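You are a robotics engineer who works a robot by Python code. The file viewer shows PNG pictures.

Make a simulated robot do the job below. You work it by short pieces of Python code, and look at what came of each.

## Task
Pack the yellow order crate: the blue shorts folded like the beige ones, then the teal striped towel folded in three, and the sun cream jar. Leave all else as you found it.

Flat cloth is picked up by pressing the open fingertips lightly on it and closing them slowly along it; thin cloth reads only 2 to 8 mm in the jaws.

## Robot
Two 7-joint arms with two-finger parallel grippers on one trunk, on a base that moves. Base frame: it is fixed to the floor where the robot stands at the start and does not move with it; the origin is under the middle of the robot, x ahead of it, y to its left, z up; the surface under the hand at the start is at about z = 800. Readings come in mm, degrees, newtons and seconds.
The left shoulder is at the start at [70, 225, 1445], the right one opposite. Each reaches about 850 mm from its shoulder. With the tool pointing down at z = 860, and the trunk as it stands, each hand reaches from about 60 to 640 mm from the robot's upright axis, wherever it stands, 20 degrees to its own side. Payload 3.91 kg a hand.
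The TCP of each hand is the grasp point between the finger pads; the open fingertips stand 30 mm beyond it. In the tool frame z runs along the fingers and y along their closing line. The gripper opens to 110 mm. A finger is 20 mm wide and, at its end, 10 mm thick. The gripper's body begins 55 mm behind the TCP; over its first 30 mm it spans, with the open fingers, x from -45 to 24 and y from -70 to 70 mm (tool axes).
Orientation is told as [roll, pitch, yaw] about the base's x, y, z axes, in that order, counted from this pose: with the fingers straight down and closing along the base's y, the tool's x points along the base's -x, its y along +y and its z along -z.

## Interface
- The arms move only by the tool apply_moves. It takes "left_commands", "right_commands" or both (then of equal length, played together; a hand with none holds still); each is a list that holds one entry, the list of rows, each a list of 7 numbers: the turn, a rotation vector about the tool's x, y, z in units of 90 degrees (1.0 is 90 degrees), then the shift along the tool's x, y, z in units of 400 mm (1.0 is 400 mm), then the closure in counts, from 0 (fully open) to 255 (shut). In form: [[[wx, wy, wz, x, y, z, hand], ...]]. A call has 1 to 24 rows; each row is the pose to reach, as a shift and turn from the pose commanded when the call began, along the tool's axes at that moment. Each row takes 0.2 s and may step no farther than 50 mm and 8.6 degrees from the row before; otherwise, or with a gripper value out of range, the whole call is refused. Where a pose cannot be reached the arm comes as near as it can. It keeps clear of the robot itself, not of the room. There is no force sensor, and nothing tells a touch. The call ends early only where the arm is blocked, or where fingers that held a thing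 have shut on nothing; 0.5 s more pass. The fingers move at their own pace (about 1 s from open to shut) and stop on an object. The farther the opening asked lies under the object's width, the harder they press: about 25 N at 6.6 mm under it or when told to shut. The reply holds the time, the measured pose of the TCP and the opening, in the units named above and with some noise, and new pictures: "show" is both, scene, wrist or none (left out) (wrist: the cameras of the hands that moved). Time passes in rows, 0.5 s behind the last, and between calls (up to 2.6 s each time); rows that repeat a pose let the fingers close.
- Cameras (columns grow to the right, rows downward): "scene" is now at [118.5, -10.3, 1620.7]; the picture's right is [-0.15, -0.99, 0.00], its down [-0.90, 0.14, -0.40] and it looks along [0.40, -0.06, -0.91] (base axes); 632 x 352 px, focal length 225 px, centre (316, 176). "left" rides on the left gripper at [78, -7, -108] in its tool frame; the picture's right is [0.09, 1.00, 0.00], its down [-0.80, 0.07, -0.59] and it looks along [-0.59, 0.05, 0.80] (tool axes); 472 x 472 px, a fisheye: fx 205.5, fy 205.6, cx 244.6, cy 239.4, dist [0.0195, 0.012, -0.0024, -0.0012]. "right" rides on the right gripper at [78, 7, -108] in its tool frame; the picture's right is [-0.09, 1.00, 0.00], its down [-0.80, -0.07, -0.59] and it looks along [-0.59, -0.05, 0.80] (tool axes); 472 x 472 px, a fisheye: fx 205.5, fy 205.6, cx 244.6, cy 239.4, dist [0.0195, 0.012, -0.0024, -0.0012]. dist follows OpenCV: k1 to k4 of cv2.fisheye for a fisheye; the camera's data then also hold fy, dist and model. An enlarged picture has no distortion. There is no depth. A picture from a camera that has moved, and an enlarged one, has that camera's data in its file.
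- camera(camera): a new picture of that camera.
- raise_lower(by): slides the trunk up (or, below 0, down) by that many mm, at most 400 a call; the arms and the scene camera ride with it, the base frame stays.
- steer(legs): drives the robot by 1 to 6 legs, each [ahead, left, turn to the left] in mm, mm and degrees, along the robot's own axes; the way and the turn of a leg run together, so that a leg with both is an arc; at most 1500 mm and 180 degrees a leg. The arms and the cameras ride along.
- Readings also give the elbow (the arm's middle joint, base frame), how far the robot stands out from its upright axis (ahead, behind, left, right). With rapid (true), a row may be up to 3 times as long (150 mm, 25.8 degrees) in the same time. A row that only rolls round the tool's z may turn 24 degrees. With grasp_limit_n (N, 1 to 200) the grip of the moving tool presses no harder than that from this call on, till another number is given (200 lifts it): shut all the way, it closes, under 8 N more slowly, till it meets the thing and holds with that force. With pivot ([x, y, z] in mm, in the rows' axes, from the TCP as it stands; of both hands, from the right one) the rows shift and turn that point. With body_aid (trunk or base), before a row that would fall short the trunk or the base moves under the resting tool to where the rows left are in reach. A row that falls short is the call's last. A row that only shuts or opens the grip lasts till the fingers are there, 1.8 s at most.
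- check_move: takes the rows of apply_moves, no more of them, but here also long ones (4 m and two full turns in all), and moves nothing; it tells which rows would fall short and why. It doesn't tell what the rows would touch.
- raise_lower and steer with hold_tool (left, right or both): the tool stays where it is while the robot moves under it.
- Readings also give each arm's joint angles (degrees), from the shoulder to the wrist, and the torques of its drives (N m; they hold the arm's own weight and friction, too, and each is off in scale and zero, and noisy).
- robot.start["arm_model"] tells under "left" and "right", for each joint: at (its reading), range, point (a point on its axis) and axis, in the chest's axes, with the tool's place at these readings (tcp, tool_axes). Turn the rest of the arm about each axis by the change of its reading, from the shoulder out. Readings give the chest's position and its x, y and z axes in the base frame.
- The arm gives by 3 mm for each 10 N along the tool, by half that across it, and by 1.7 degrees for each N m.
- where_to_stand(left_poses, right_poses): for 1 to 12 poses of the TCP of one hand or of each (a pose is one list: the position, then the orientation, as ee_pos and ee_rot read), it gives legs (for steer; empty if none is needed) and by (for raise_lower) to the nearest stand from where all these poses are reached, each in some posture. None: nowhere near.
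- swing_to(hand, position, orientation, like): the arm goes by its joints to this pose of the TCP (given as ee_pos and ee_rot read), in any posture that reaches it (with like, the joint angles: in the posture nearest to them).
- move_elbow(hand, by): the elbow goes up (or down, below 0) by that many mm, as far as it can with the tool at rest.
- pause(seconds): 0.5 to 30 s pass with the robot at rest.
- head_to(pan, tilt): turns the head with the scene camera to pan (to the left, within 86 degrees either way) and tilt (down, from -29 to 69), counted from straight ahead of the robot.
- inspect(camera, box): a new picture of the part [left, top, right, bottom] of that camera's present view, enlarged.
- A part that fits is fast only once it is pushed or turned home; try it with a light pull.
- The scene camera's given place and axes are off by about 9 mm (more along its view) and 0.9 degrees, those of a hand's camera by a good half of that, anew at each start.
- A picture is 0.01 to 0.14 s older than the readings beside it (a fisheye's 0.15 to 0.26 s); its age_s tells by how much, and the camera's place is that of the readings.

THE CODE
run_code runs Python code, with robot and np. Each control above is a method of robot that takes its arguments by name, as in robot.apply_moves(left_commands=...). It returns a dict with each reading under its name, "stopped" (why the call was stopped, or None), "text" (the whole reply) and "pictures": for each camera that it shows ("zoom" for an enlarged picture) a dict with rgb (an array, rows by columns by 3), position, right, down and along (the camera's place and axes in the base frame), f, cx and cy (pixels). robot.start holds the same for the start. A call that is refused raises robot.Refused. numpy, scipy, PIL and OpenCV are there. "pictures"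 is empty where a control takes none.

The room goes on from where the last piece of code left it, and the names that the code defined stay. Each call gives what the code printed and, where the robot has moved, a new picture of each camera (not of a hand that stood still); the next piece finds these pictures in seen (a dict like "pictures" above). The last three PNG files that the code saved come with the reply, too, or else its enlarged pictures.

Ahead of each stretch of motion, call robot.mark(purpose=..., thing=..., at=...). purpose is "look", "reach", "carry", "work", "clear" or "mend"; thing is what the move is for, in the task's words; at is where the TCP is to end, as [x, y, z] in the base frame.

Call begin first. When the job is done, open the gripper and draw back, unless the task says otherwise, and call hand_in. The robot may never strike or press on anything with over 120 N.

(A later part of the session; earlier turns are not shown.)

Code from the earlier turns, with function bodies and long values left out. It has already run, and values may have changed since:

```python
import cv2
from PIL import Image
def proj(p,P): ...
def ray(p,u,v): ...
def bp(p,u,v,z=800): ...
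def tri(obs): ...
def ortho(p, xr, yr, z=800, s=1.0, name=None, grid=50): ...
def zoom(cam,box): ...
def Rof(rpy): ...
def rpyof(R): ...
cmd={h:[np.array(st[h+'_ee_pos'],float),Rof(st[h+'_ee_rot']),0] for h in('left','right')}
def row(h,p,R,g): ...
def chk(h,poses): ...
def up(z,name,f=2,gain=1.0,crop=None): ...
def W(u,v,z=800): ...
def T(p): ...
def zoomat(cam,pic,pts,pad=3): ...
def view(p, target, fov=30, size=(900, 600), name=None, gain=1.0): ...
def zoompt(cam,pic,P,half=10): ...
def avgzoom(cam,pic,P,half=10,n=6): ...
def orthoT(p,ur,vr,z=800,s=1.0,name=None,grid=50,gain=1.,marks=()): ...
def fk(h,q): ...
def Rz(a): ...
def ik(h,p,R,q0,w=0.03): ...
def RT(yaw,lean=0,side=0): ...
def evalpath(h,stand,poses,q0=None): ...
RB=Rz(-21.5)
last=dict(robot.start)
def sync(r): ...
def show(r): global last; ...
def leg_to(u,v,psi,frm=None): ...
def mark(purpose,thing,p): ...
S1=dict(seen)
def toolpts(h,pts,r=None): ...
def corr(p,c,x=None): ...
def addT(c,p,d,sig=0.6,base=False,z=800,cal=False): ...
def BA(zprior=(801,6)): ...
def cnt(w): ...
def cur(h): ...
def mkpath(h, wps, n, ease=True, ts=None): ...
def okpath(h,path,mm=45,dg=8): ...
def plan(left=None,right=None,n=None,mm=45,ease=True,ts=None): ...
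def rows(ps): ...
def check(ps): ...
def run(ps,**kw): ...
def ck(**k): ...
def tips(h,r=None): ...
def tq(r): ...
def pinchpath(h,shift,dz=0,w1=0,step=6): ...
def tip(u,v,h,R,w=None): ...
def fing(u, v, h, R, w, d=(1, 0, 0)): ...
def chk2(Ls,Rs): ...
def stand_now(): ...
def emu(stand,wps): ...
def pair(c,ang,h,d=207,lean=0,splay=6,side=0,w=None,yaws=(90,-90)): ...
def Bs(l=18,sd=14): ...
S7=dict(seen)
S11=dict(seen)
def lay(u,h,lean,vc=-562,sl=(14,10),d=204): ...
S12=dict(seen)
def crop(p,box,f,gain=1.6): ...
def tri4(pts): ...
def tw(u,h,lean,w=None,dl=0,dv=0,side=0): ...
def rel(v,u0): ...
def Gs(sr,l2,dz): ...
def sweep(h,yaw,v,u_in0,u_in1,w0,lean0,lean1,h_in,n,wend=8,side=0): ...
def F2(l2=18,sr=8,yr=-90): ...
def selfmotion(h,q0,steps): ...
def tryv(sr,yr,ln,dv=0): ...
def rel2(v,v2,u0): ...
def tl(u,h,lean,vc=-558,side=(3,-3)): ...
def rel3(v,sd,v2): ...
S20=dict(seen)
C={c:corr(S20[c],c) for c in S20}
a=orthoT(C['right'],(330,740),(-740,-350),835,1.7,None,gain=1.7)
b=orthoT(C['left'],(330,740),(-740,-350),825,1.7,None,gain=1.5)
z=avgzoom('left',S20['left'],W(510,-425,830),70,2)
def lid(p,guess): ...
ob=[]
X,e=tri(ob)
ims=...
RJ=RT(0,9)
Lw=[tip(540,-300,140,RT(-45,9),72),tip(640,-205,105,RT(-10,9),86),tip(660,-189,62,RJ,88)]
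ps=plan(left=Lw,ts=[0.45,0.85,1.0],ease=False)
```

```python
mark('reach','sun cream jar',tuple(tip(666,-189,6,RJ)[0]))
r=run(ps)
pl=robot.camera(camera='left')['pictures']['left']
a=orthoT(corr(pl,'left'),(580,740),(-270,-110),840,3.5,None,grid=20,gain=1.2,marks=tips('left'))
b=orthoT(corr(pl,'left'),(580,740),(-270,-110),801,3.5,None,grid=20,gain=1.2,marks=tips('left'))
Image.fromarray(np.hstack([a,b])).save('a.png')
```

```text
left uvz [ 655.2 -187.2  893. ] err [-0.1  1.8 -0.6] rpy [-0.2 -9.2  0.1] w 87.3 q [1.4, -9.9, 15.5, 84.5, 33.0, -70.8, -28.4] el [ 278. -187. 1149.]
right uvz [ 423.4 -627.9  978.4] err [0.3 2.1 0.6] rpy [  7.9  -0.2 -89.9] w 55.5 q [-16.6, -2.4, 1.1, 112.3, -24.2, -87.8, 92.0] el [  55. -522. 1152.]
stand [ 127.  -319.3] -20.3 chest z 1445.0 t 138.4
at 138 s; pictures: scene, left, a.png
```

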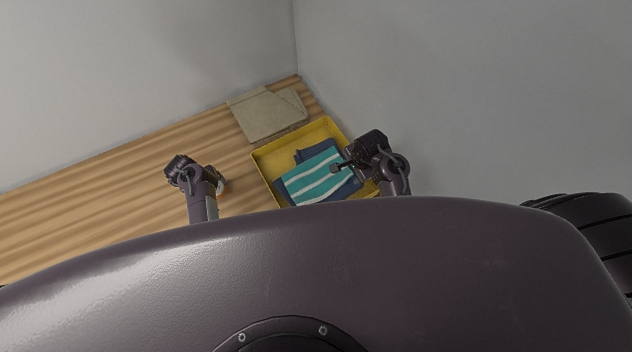

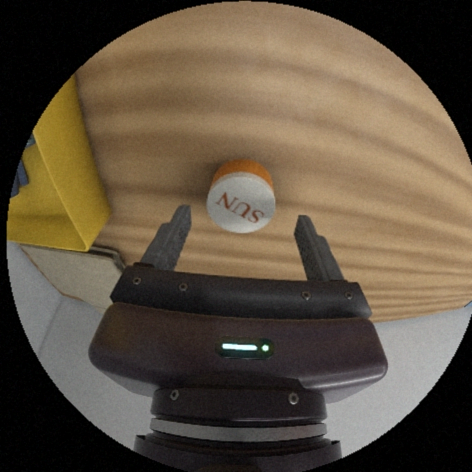

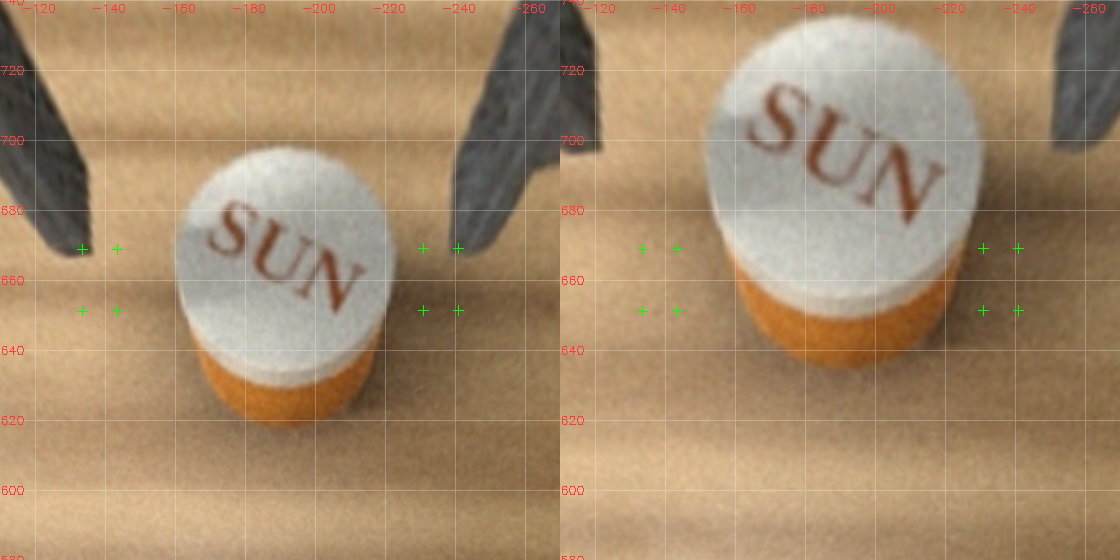

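```python
sync(last); cmd['left'][2]=round(cnt(88))
ps=plan(left=[tip(664,-191,38,RJ,86),tip(669,-191,5,RJ,80)],n=4)
p,R,_=ps['left'][-1]
ps['left']+=[(p,R,70),(p,R,0)]
r=run(ps,grasp_limit_n=20)
```

```text
left uvz [ 663.9 -190.7  837. ] err [-0.4  0.3  0.4] rpy [-0.1 -8.6  0.1] w 63.0 q [6.1, -9.7, 20.4, 70.7, 23.9, -62.0, -22.4] el [ 300. -192. 1152.]
right uvz [ 423.3 -627.9  978.4] err [-0.1  0.1  0. ] rpy [  7.9  -0.2 -89.9] w 55.5 q [-16.6, -2.4, 1.1, 112.2, -24.2, -87.8, 92.1] el [  55. -522. 1152.]
stand [ 127.  -319.3] -20.3 chest z 1445.2 t 140.7
at 141 s; pictures: scene, left
```

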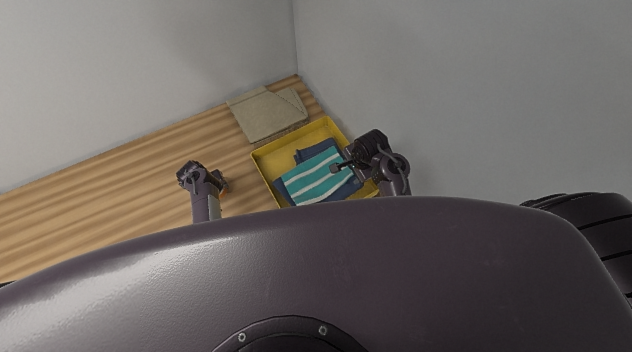

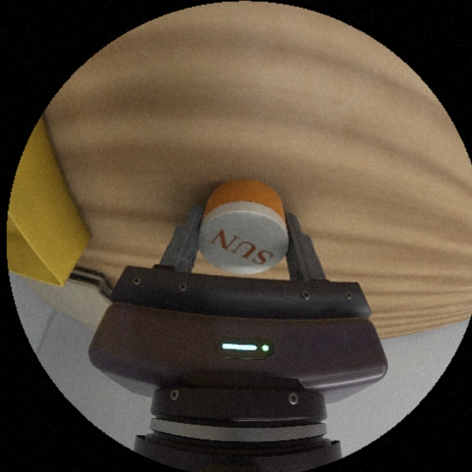

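```python
Lw=[tip(667,-205,60,RJ),tip(664,-275,106,RJ),tip(663,-385,110,RJ),tip(663,-436,88,RJ),tip(663,-440,35,RJ),tip(663,-440,14,RJ),tip(663,-440,7,RJ)]
ps=plan(left=Lw,mm=36,ts=[0.15,0.33,0.54,0.68,0.82,0.92,1.0])
if check(ps):
    mark('carry','sun cream jar',tuple(Lw[-1][0]))
    r=run(ps); tq(r)
```

```text
check: 20 rows; every row is in reach
STOPPED stopped in row 9 (left hand): the held thing left the tool; the commanded pose is now the measured one
left uvz [ 659.3 -316.5  939.7] err [  1.  123.5 101.1] rpy [ 0.3 -8.6  0.1] w 55.2 q [4.9, 2.5, -11.4, 85.8, 10.2, -82.6, 21.6] el [ 314. -141. 1148.]
right uvz [ 423.6 -628.6  978. ] err [ 0.2 -0.7 -0.4] rpy [  7.9  -0.1 -89.9] w 55.5 q [-16.6, -2.4, 1.1, 112.3, -24.2, -87.9, 92.0] el [  55. -522. 1152.]
stand [ 127.  -319.3] -20.3 chest z 1444.7 t 143.5
t: 143.5
left_ee_pos: [497.4, -536.1, 939.7]
left_ee_rot: [0.3, -8.6, -21.4]
left_gripper_width: 55.2
left_joint angles: [4.9, 2.5, -11.4, 85.8, 10.2, -82.6, 21.6]
left_joint torques: [10.89, -1.33, 1.3, 7.46, -0.14, 0.23, -0.06]
left_elbow: [241.0, -246.0, 1148.0]
right_ee_pos: [163.7, -740.1, 978.0]
right_ee_rot: [7.9, -0.1, -111.4]
right_gripper_width: 55.5
right_joint angles: [-16.6, -2.4, 1.1, 112.3, -24.2, -87.9, 92.0]
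right_joint torques: [4.49, -0.48, -0.57, 7.66, 0.06, 0.14, -0.08]
right_elbow: [-140.0, -506.0, 1152.0]
left joints allow a turn about the tool's z of: [350.0, -100.0]
tr
left [10.89, -1.33, 1.3, 7.46, -0.14, 0.23, -0.06]
right [4.49, -0.48, -0.57, 7.66, 0.06, 0.14, -0.08]
at 144 s; pictures: scene, left
```

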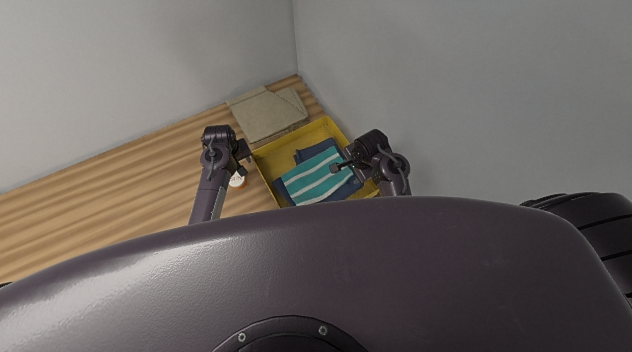

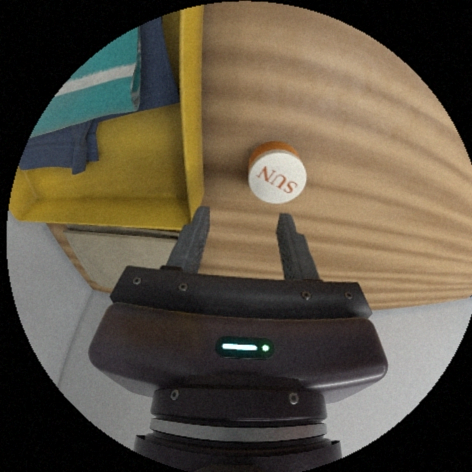

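```python
print(r['text'][600:])
print([q[6] for q in rows(ps)['left_commands'][0]],cmd['left'][2])
pl=seen['left']
a=orthoT(corr(pl,'left'),(580,740),(-380,-200),840,3.5,None,grid=20,gain=1.2,marks=tips('left'))
b=orthoT(corr(pl,'left'),(580,740),(-380,-200),801,3.5,None,grid=20,gain=1.2,marks=tips('left'))
Image.fromarray(np.hstack([a,b])).save('a.png')
z=zoom('left',[232,125,322,215]); up(z,'b.png',1.6,1.2)
z=zoom('scene',[215,160,260,200]); up(z,'c.png',1.4,1.2)
```

```text
unk travel left (down, up): [-940.0, 0.0]
robot x, y, heading: [1.2, -343.6, -41.8]
stands out: [540.0, 260.0, 290.0, 280.0]
chest position: [1.6, -348.1, 1444.7]
chest axes: [[0.7463, -0.6656, -0.0032], [0.6656, 0.7463, 0.0006], [0.002, -0.0025, 1.0]]
head pan, tilt: [-8.7, 66.0]
stopped in row 9 (left hand): the held thing left the tool; the commanded pose is now the measured one
[255, 255, 255, 255, 255, 255, 255, 255, 255, 255, 255, 255, 255, 255, 255, 255, 255, 255, 255, 255] 255
at 145 s; pictures: a.png, b.png, c.png
```

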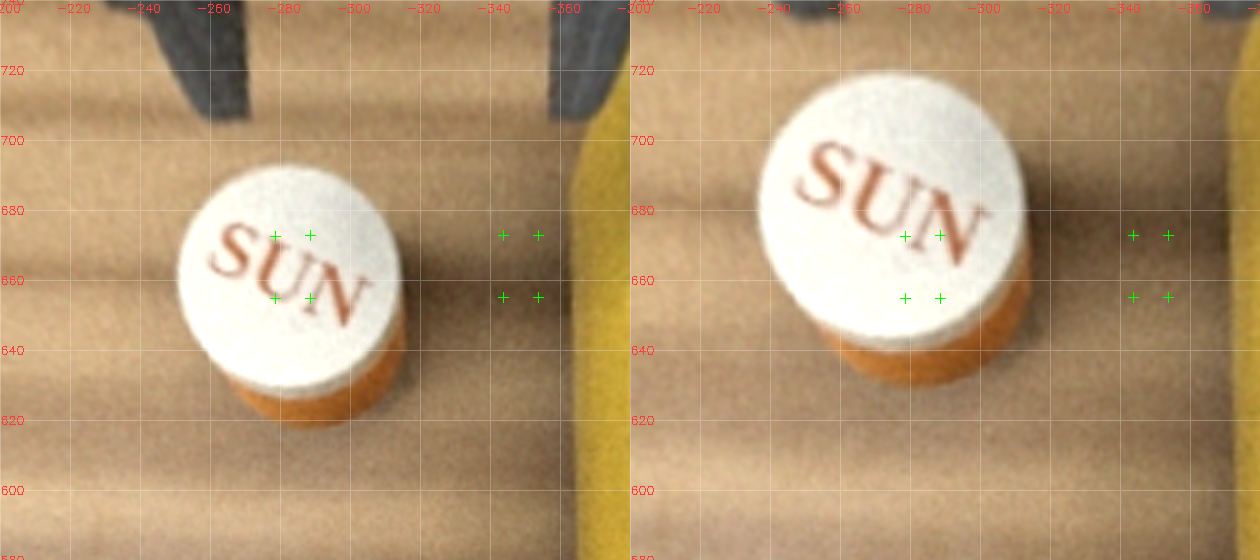

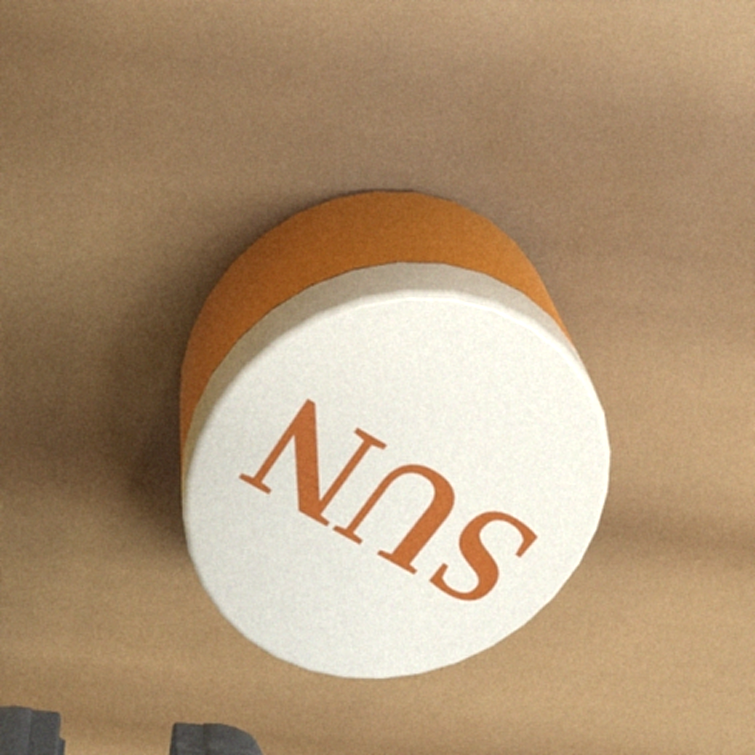

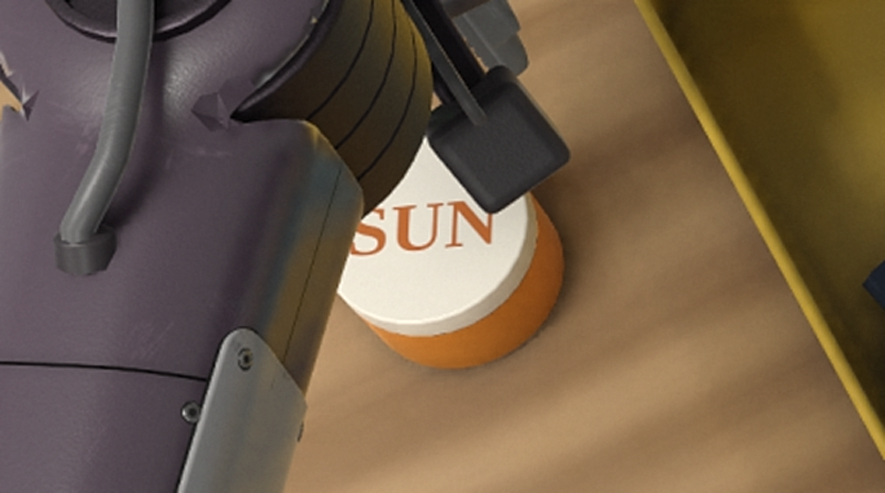

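```python
sync(r); cmd['left'][2]=round(cnt(55))
RJ=RT(0,6)
ps=plan(left=[tip(661,-295,85,RT(0,7),80),tip(661,-283.5,50,RJ,86),tip(663,-283,2.5,RJ,82)],n=9)
p,R,_=ps['left'][-1]
ps['left']+=[(p,R,70),(p,R,0),(p,R,0),(p,R,0)]
print(chk('left',[(W(*q),RB@S) for q,S,_ in [ps['left'][-1],tip(663,-283,105,RJ),tip(663,-440,105,RJ),tip(662,-440,5,RJ)]]))
if check(ps):
    mark('mend','sun cream jar',tuple(p))
    r=run(ps,grasp_limit_n=200)
    pg=robot.camera(camera='left')['pictures']['left']
    z=zoom('left',[170,160,320,300]); up(z,'a.png',1.6,1.4)
```

```text
every row is in reach
check: 13 rows; every row is in reach
left uvz [ 660.  -282.5  834.2] err [ 0.1  0.5 -0.1] rpy [-0.  -5.9  0.1] w 63.0 q [7.7, -0.2, -2.7, 65.1, 5.5, -67.1, 17.9] el [ 324. -157. 1150.]
right uvz [ 423.3 -627.9  978.4] err [-0.3  0.7  0.4] rpy [  7.9  -0.2 -89.9] w 55.5 q [-16.6, -2.4, 1.1, 112.3, -24.2, -87.9, 92.0] el [  55. -522. 1152.]
stand [ 127.  -319.3] -20.3 chest z 1444.7 t 148.3
at 148 s; pictures: scene, left, a.png
```

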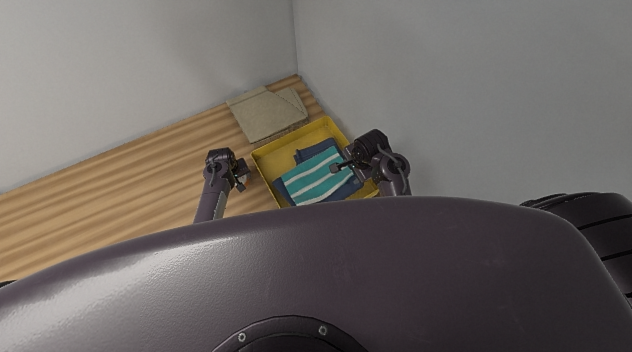

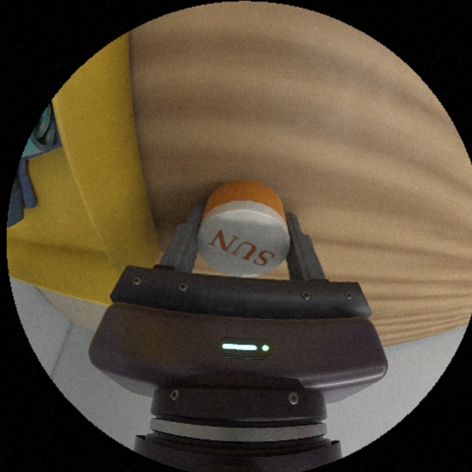

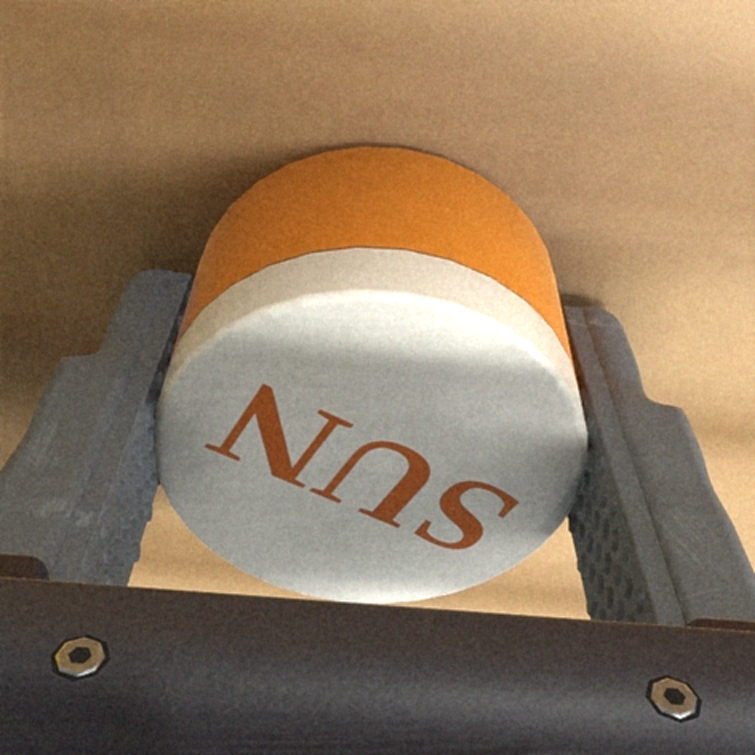

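```python
z0=z
ps=plan(left=[tip(663,-283,22.5,RJ)],n=3)
r=run(ps); tq(r)
z1=zoom('left',[170,160,320,300])
Image.fromarray(np.clip(np.hstack([z0['rgb'],z1['rgb']])*1.3,0,255).astype(np.uint8)).save('a.png')
```

```text
left uvz [ 659.5 -282.1  854.4] err [-0.4  0.9  0.1] rpy [ 0.  -5.8  0.1] w 63.0 q [6.2, 0.1, -3.1, 70.3, 5.9, -70.8, 17.7] el [ 317. -152. 1149.]
right uvz [ 423.2 -627.8  978.4] err [-0.3  0.8  0.4] rpy [  7.9  -0.2 -89.9] w 55.5 q [-16.6, -2.4, 1.1, 112.3, -24.2, -87.9, 92.0] el [  55. -522. 1152.]
stand [ 127.  -319.3] -20.3 chest z 1444.7 t 149.3
left [12.3, -0.65, 0.31, 7.41, 0.0, 0.24, 0.03]
right [5.52, -0.42, -0.58, 7.26, 0.11, 0.14, -0.06]
at 149 s; pictures: scene, left, a.png
```

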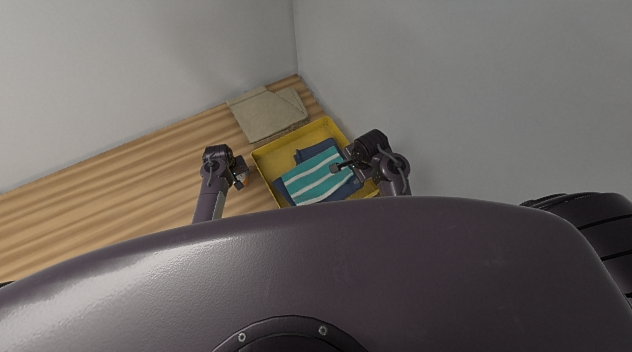

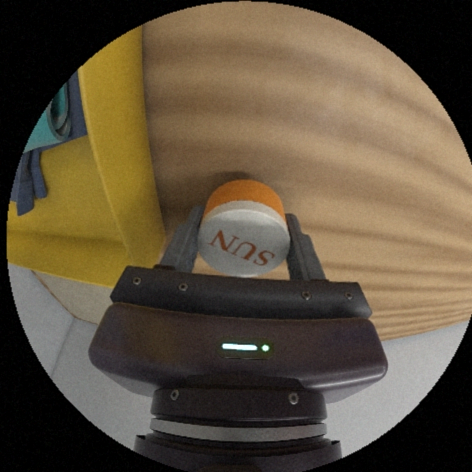

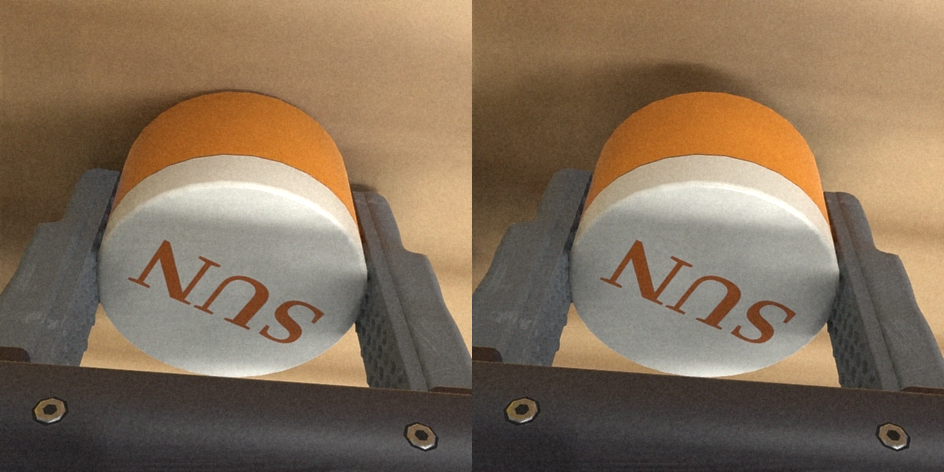

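```python
Lw=[tip(663,-288,68,RJ),tip(663,-322,96,RJ),tip(663,-395,100,RJ),tip(662,-437,84,RJ),tip(662,-441,35,RJ),tip(662,-441,12,RJ),tip(662,-441,4.5,RJ)]
ps=plan(left=Lw,mm=26,ts=[0.17,0.32,0.52,0.66,0.81,0.92,1.0])
if check(ps):
    mark('carry','sun cream jar',tuple(Lw[-1][0]))
    r=run(ps); tq(r)
    z1=zoom('left',[170,160,320,300])
    Image.fromarray(np.clip(np.hstack([z0['rgb'],z1['rgb']])*1.3,0,255).astype(np.uint8)).save('a.png')
```

```text
check: 19 rows; every row is in reach
left uvz [ 659.4 -441.7  838.2] err [ 0.5 -0.7  1.9] rpy [-0.  -6.   0.1] w 63.0 q [26.0, -9.1, -19.1, 39.6, 7.6, -62.2, 34.6] el [ 387. -235. 1188.]
right uvz [ 423.  -628.4  978.2] err [-0.5  0.2  0.2] rpy [  8.   -0.1 -89.9] w 55.5 q [-16.7, -2.4, 1.1, 112.4, -24.2, -87.9, 92.0] el [  55. -521. 1152.]
stand [ 127.  -319.3] -20.3 chest z 1444.4 t 153.6
left [14.16, -3.71, 0.3, 6.06, 0.05, 0.08, -0.01]
right [5.42, -0.37, -0.67, 6.96, 0.11, 0.08, -0.07]
at 154 s; pictures: scene, left, a.png
```

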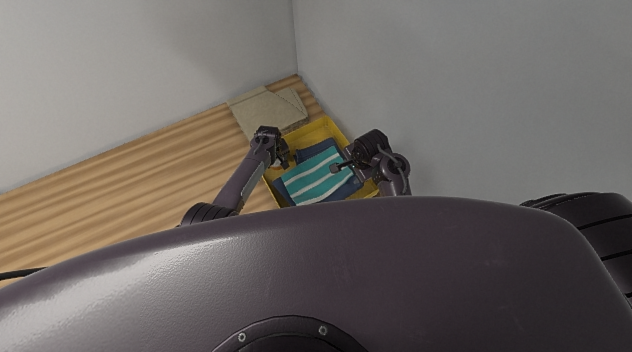

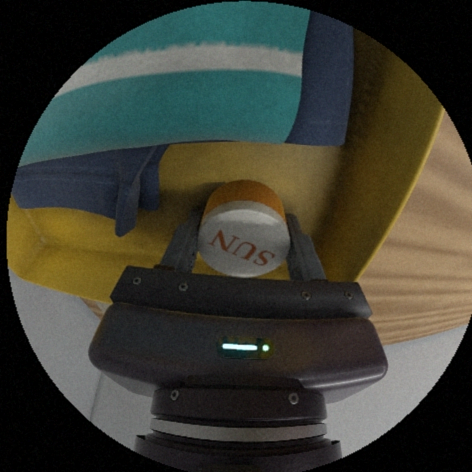

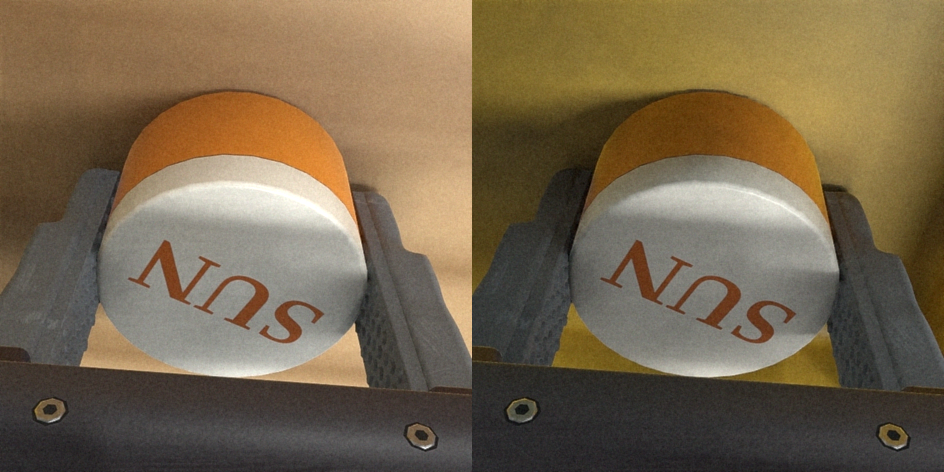

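```python
p,R,_=cur('left'); pr_,Rr,_=cur('right')
Lw=[(p+[0,0,1.5],R,80),(p+[0,0,2],R,80),tip(659,-441,45,RJ,80),tip(650,-435,105,RJ,84),tip(590,-350,160,RJ,100),tip(520,-260,185,RJ,110)]
Rw=[(pr_,Rr,56),(pr_,Rr,56),(pr_+[-8,8,8],Rr,65),(pr_+[-25,30,25],Rr,85),(pr_+[-45,60,42],Rr,100),(pr_+[-60,85,50],Rr,110)]
ps=plan(left=Lw,right=Rw,n=17,ease=False)
if check(ps):
    mark('clear','sun cream jar',tuple(Lw[-1][0]))
    r=run(ps)
    z=zoom('scene',[215,75,395,210]); up(z,'a.png',2,1.5)
```

```text
check: 19 rows; every row is in reach
left uvz [ 515.6 -259.  1017.5] err [-1.3  1.   0.7] rpy [-0.1 -6.1 -0.1] w 109.8 q [-21.4, 11.1, -14.0, 123.6, 13.7, -95.3, 23.8] el [ 203.  -53. 1163.]
right uvz [ 362.3 -542.8 1029.1] err [-1.2  0.8  1.1] rpy [  8.   -0.2 -89.8] w 109.8 q [-29.5, 6.7, -14.1, 130.2, -21.3, -92.1, 106.3] el [ -20. -540. 1175.]
stand [ 127.  -319.3] -20.3 chest z 1444.4 t 158.8
at 159 s; pictures: scene, right, left, a.png
```

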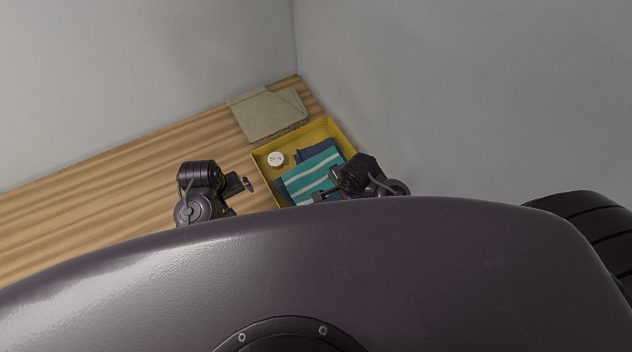

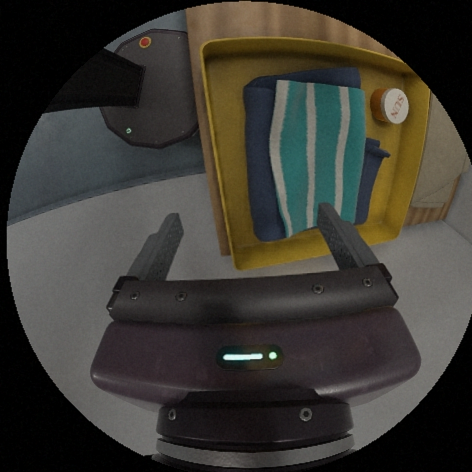

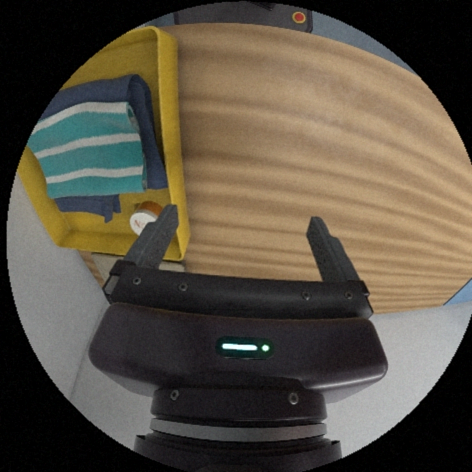

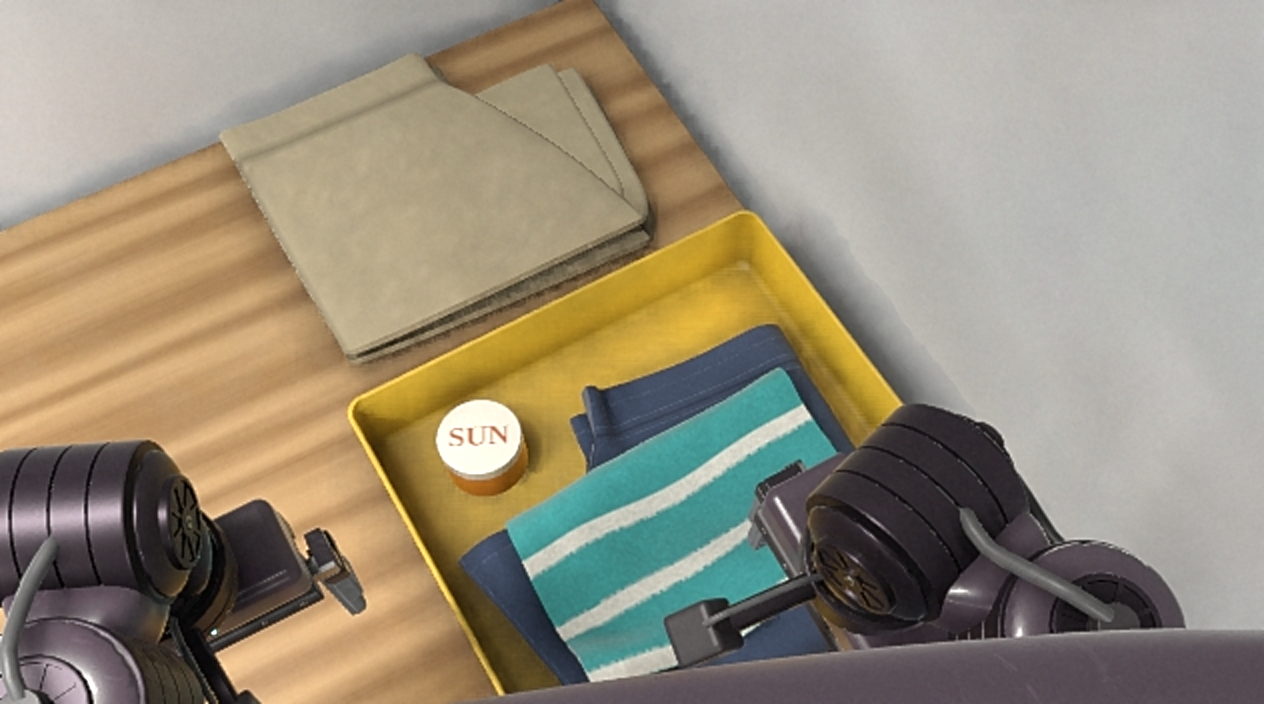

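```python
S21=dict(seen); C={c:corr(S21[c],c) for c in S21}
z=avgzoom('left',S21['left'],W(500,-430,825),62,2); vl=view(corr(z,'left'),W(500,-430,825),52,(1200,700),'a.png',1.7)
z=avgzoom('right',S21['right'],W(500,-540,830),100,2); vr=view(corr(z,'right'),W(500,-540,830),72,(1200,800),'b.png',1.8)
X,e=tri([(C['left'],128,101),(C['right'],276,80)]); print('towel near-left corner',np.round(T(X)),e)
orthoT(C['right'],(320,760),(-760,-340),871,1.6,'c.png',gain=1.6);
```

```text
towel near-left corner [ 436. -426.  848.] [array([ 0.1, -0.5]), array([0.5, 0.1])]
at 159 s; pictures: a.png, b.png, c.png
```

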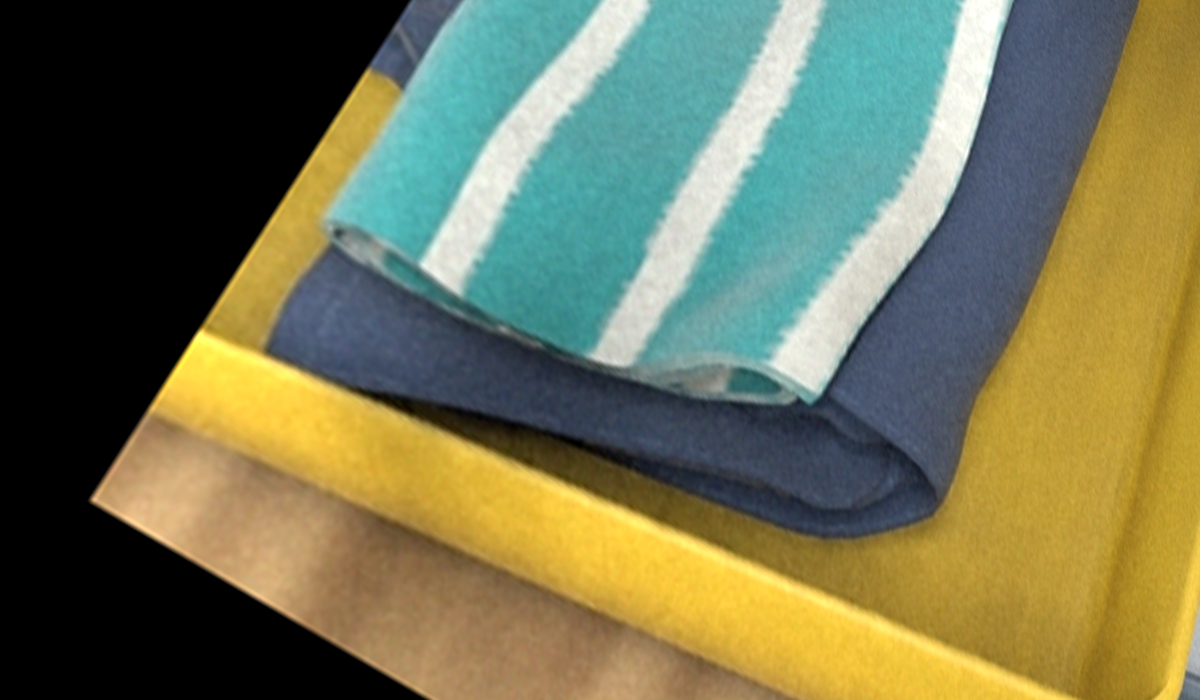

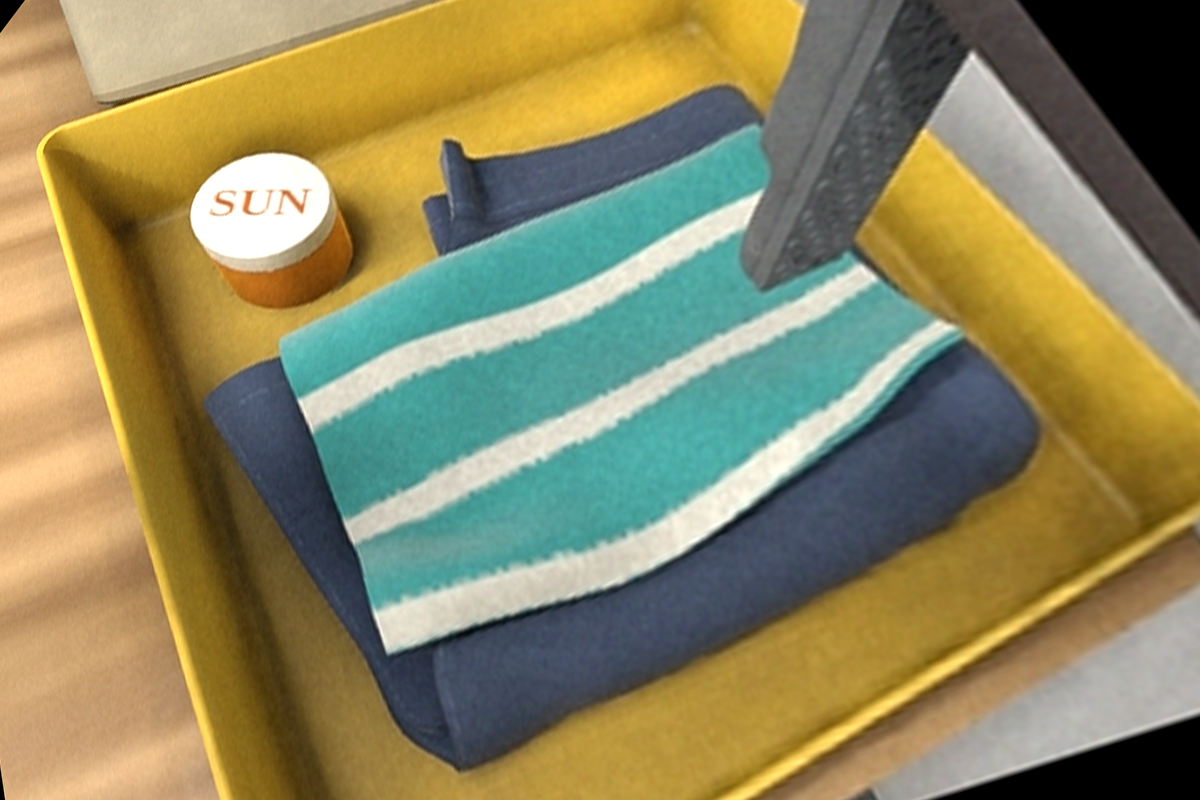

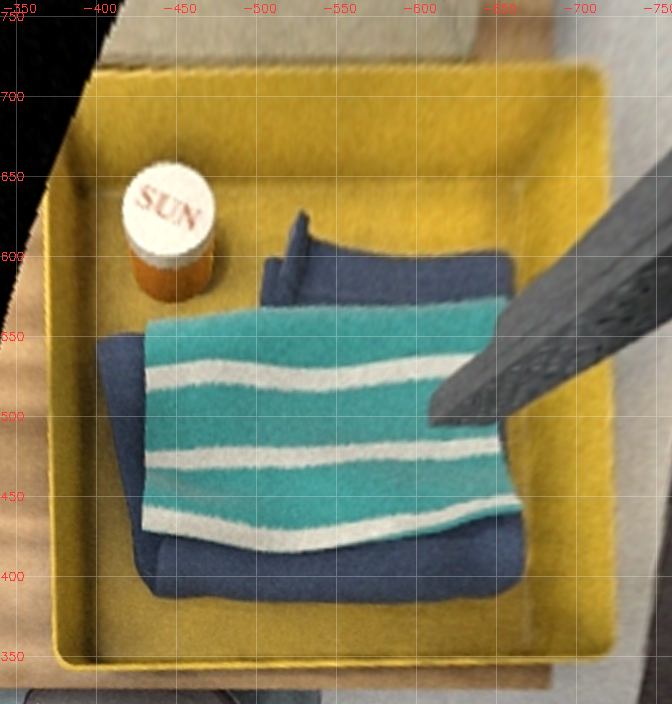

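Request:
hand_in()

```text
Handed in.
```

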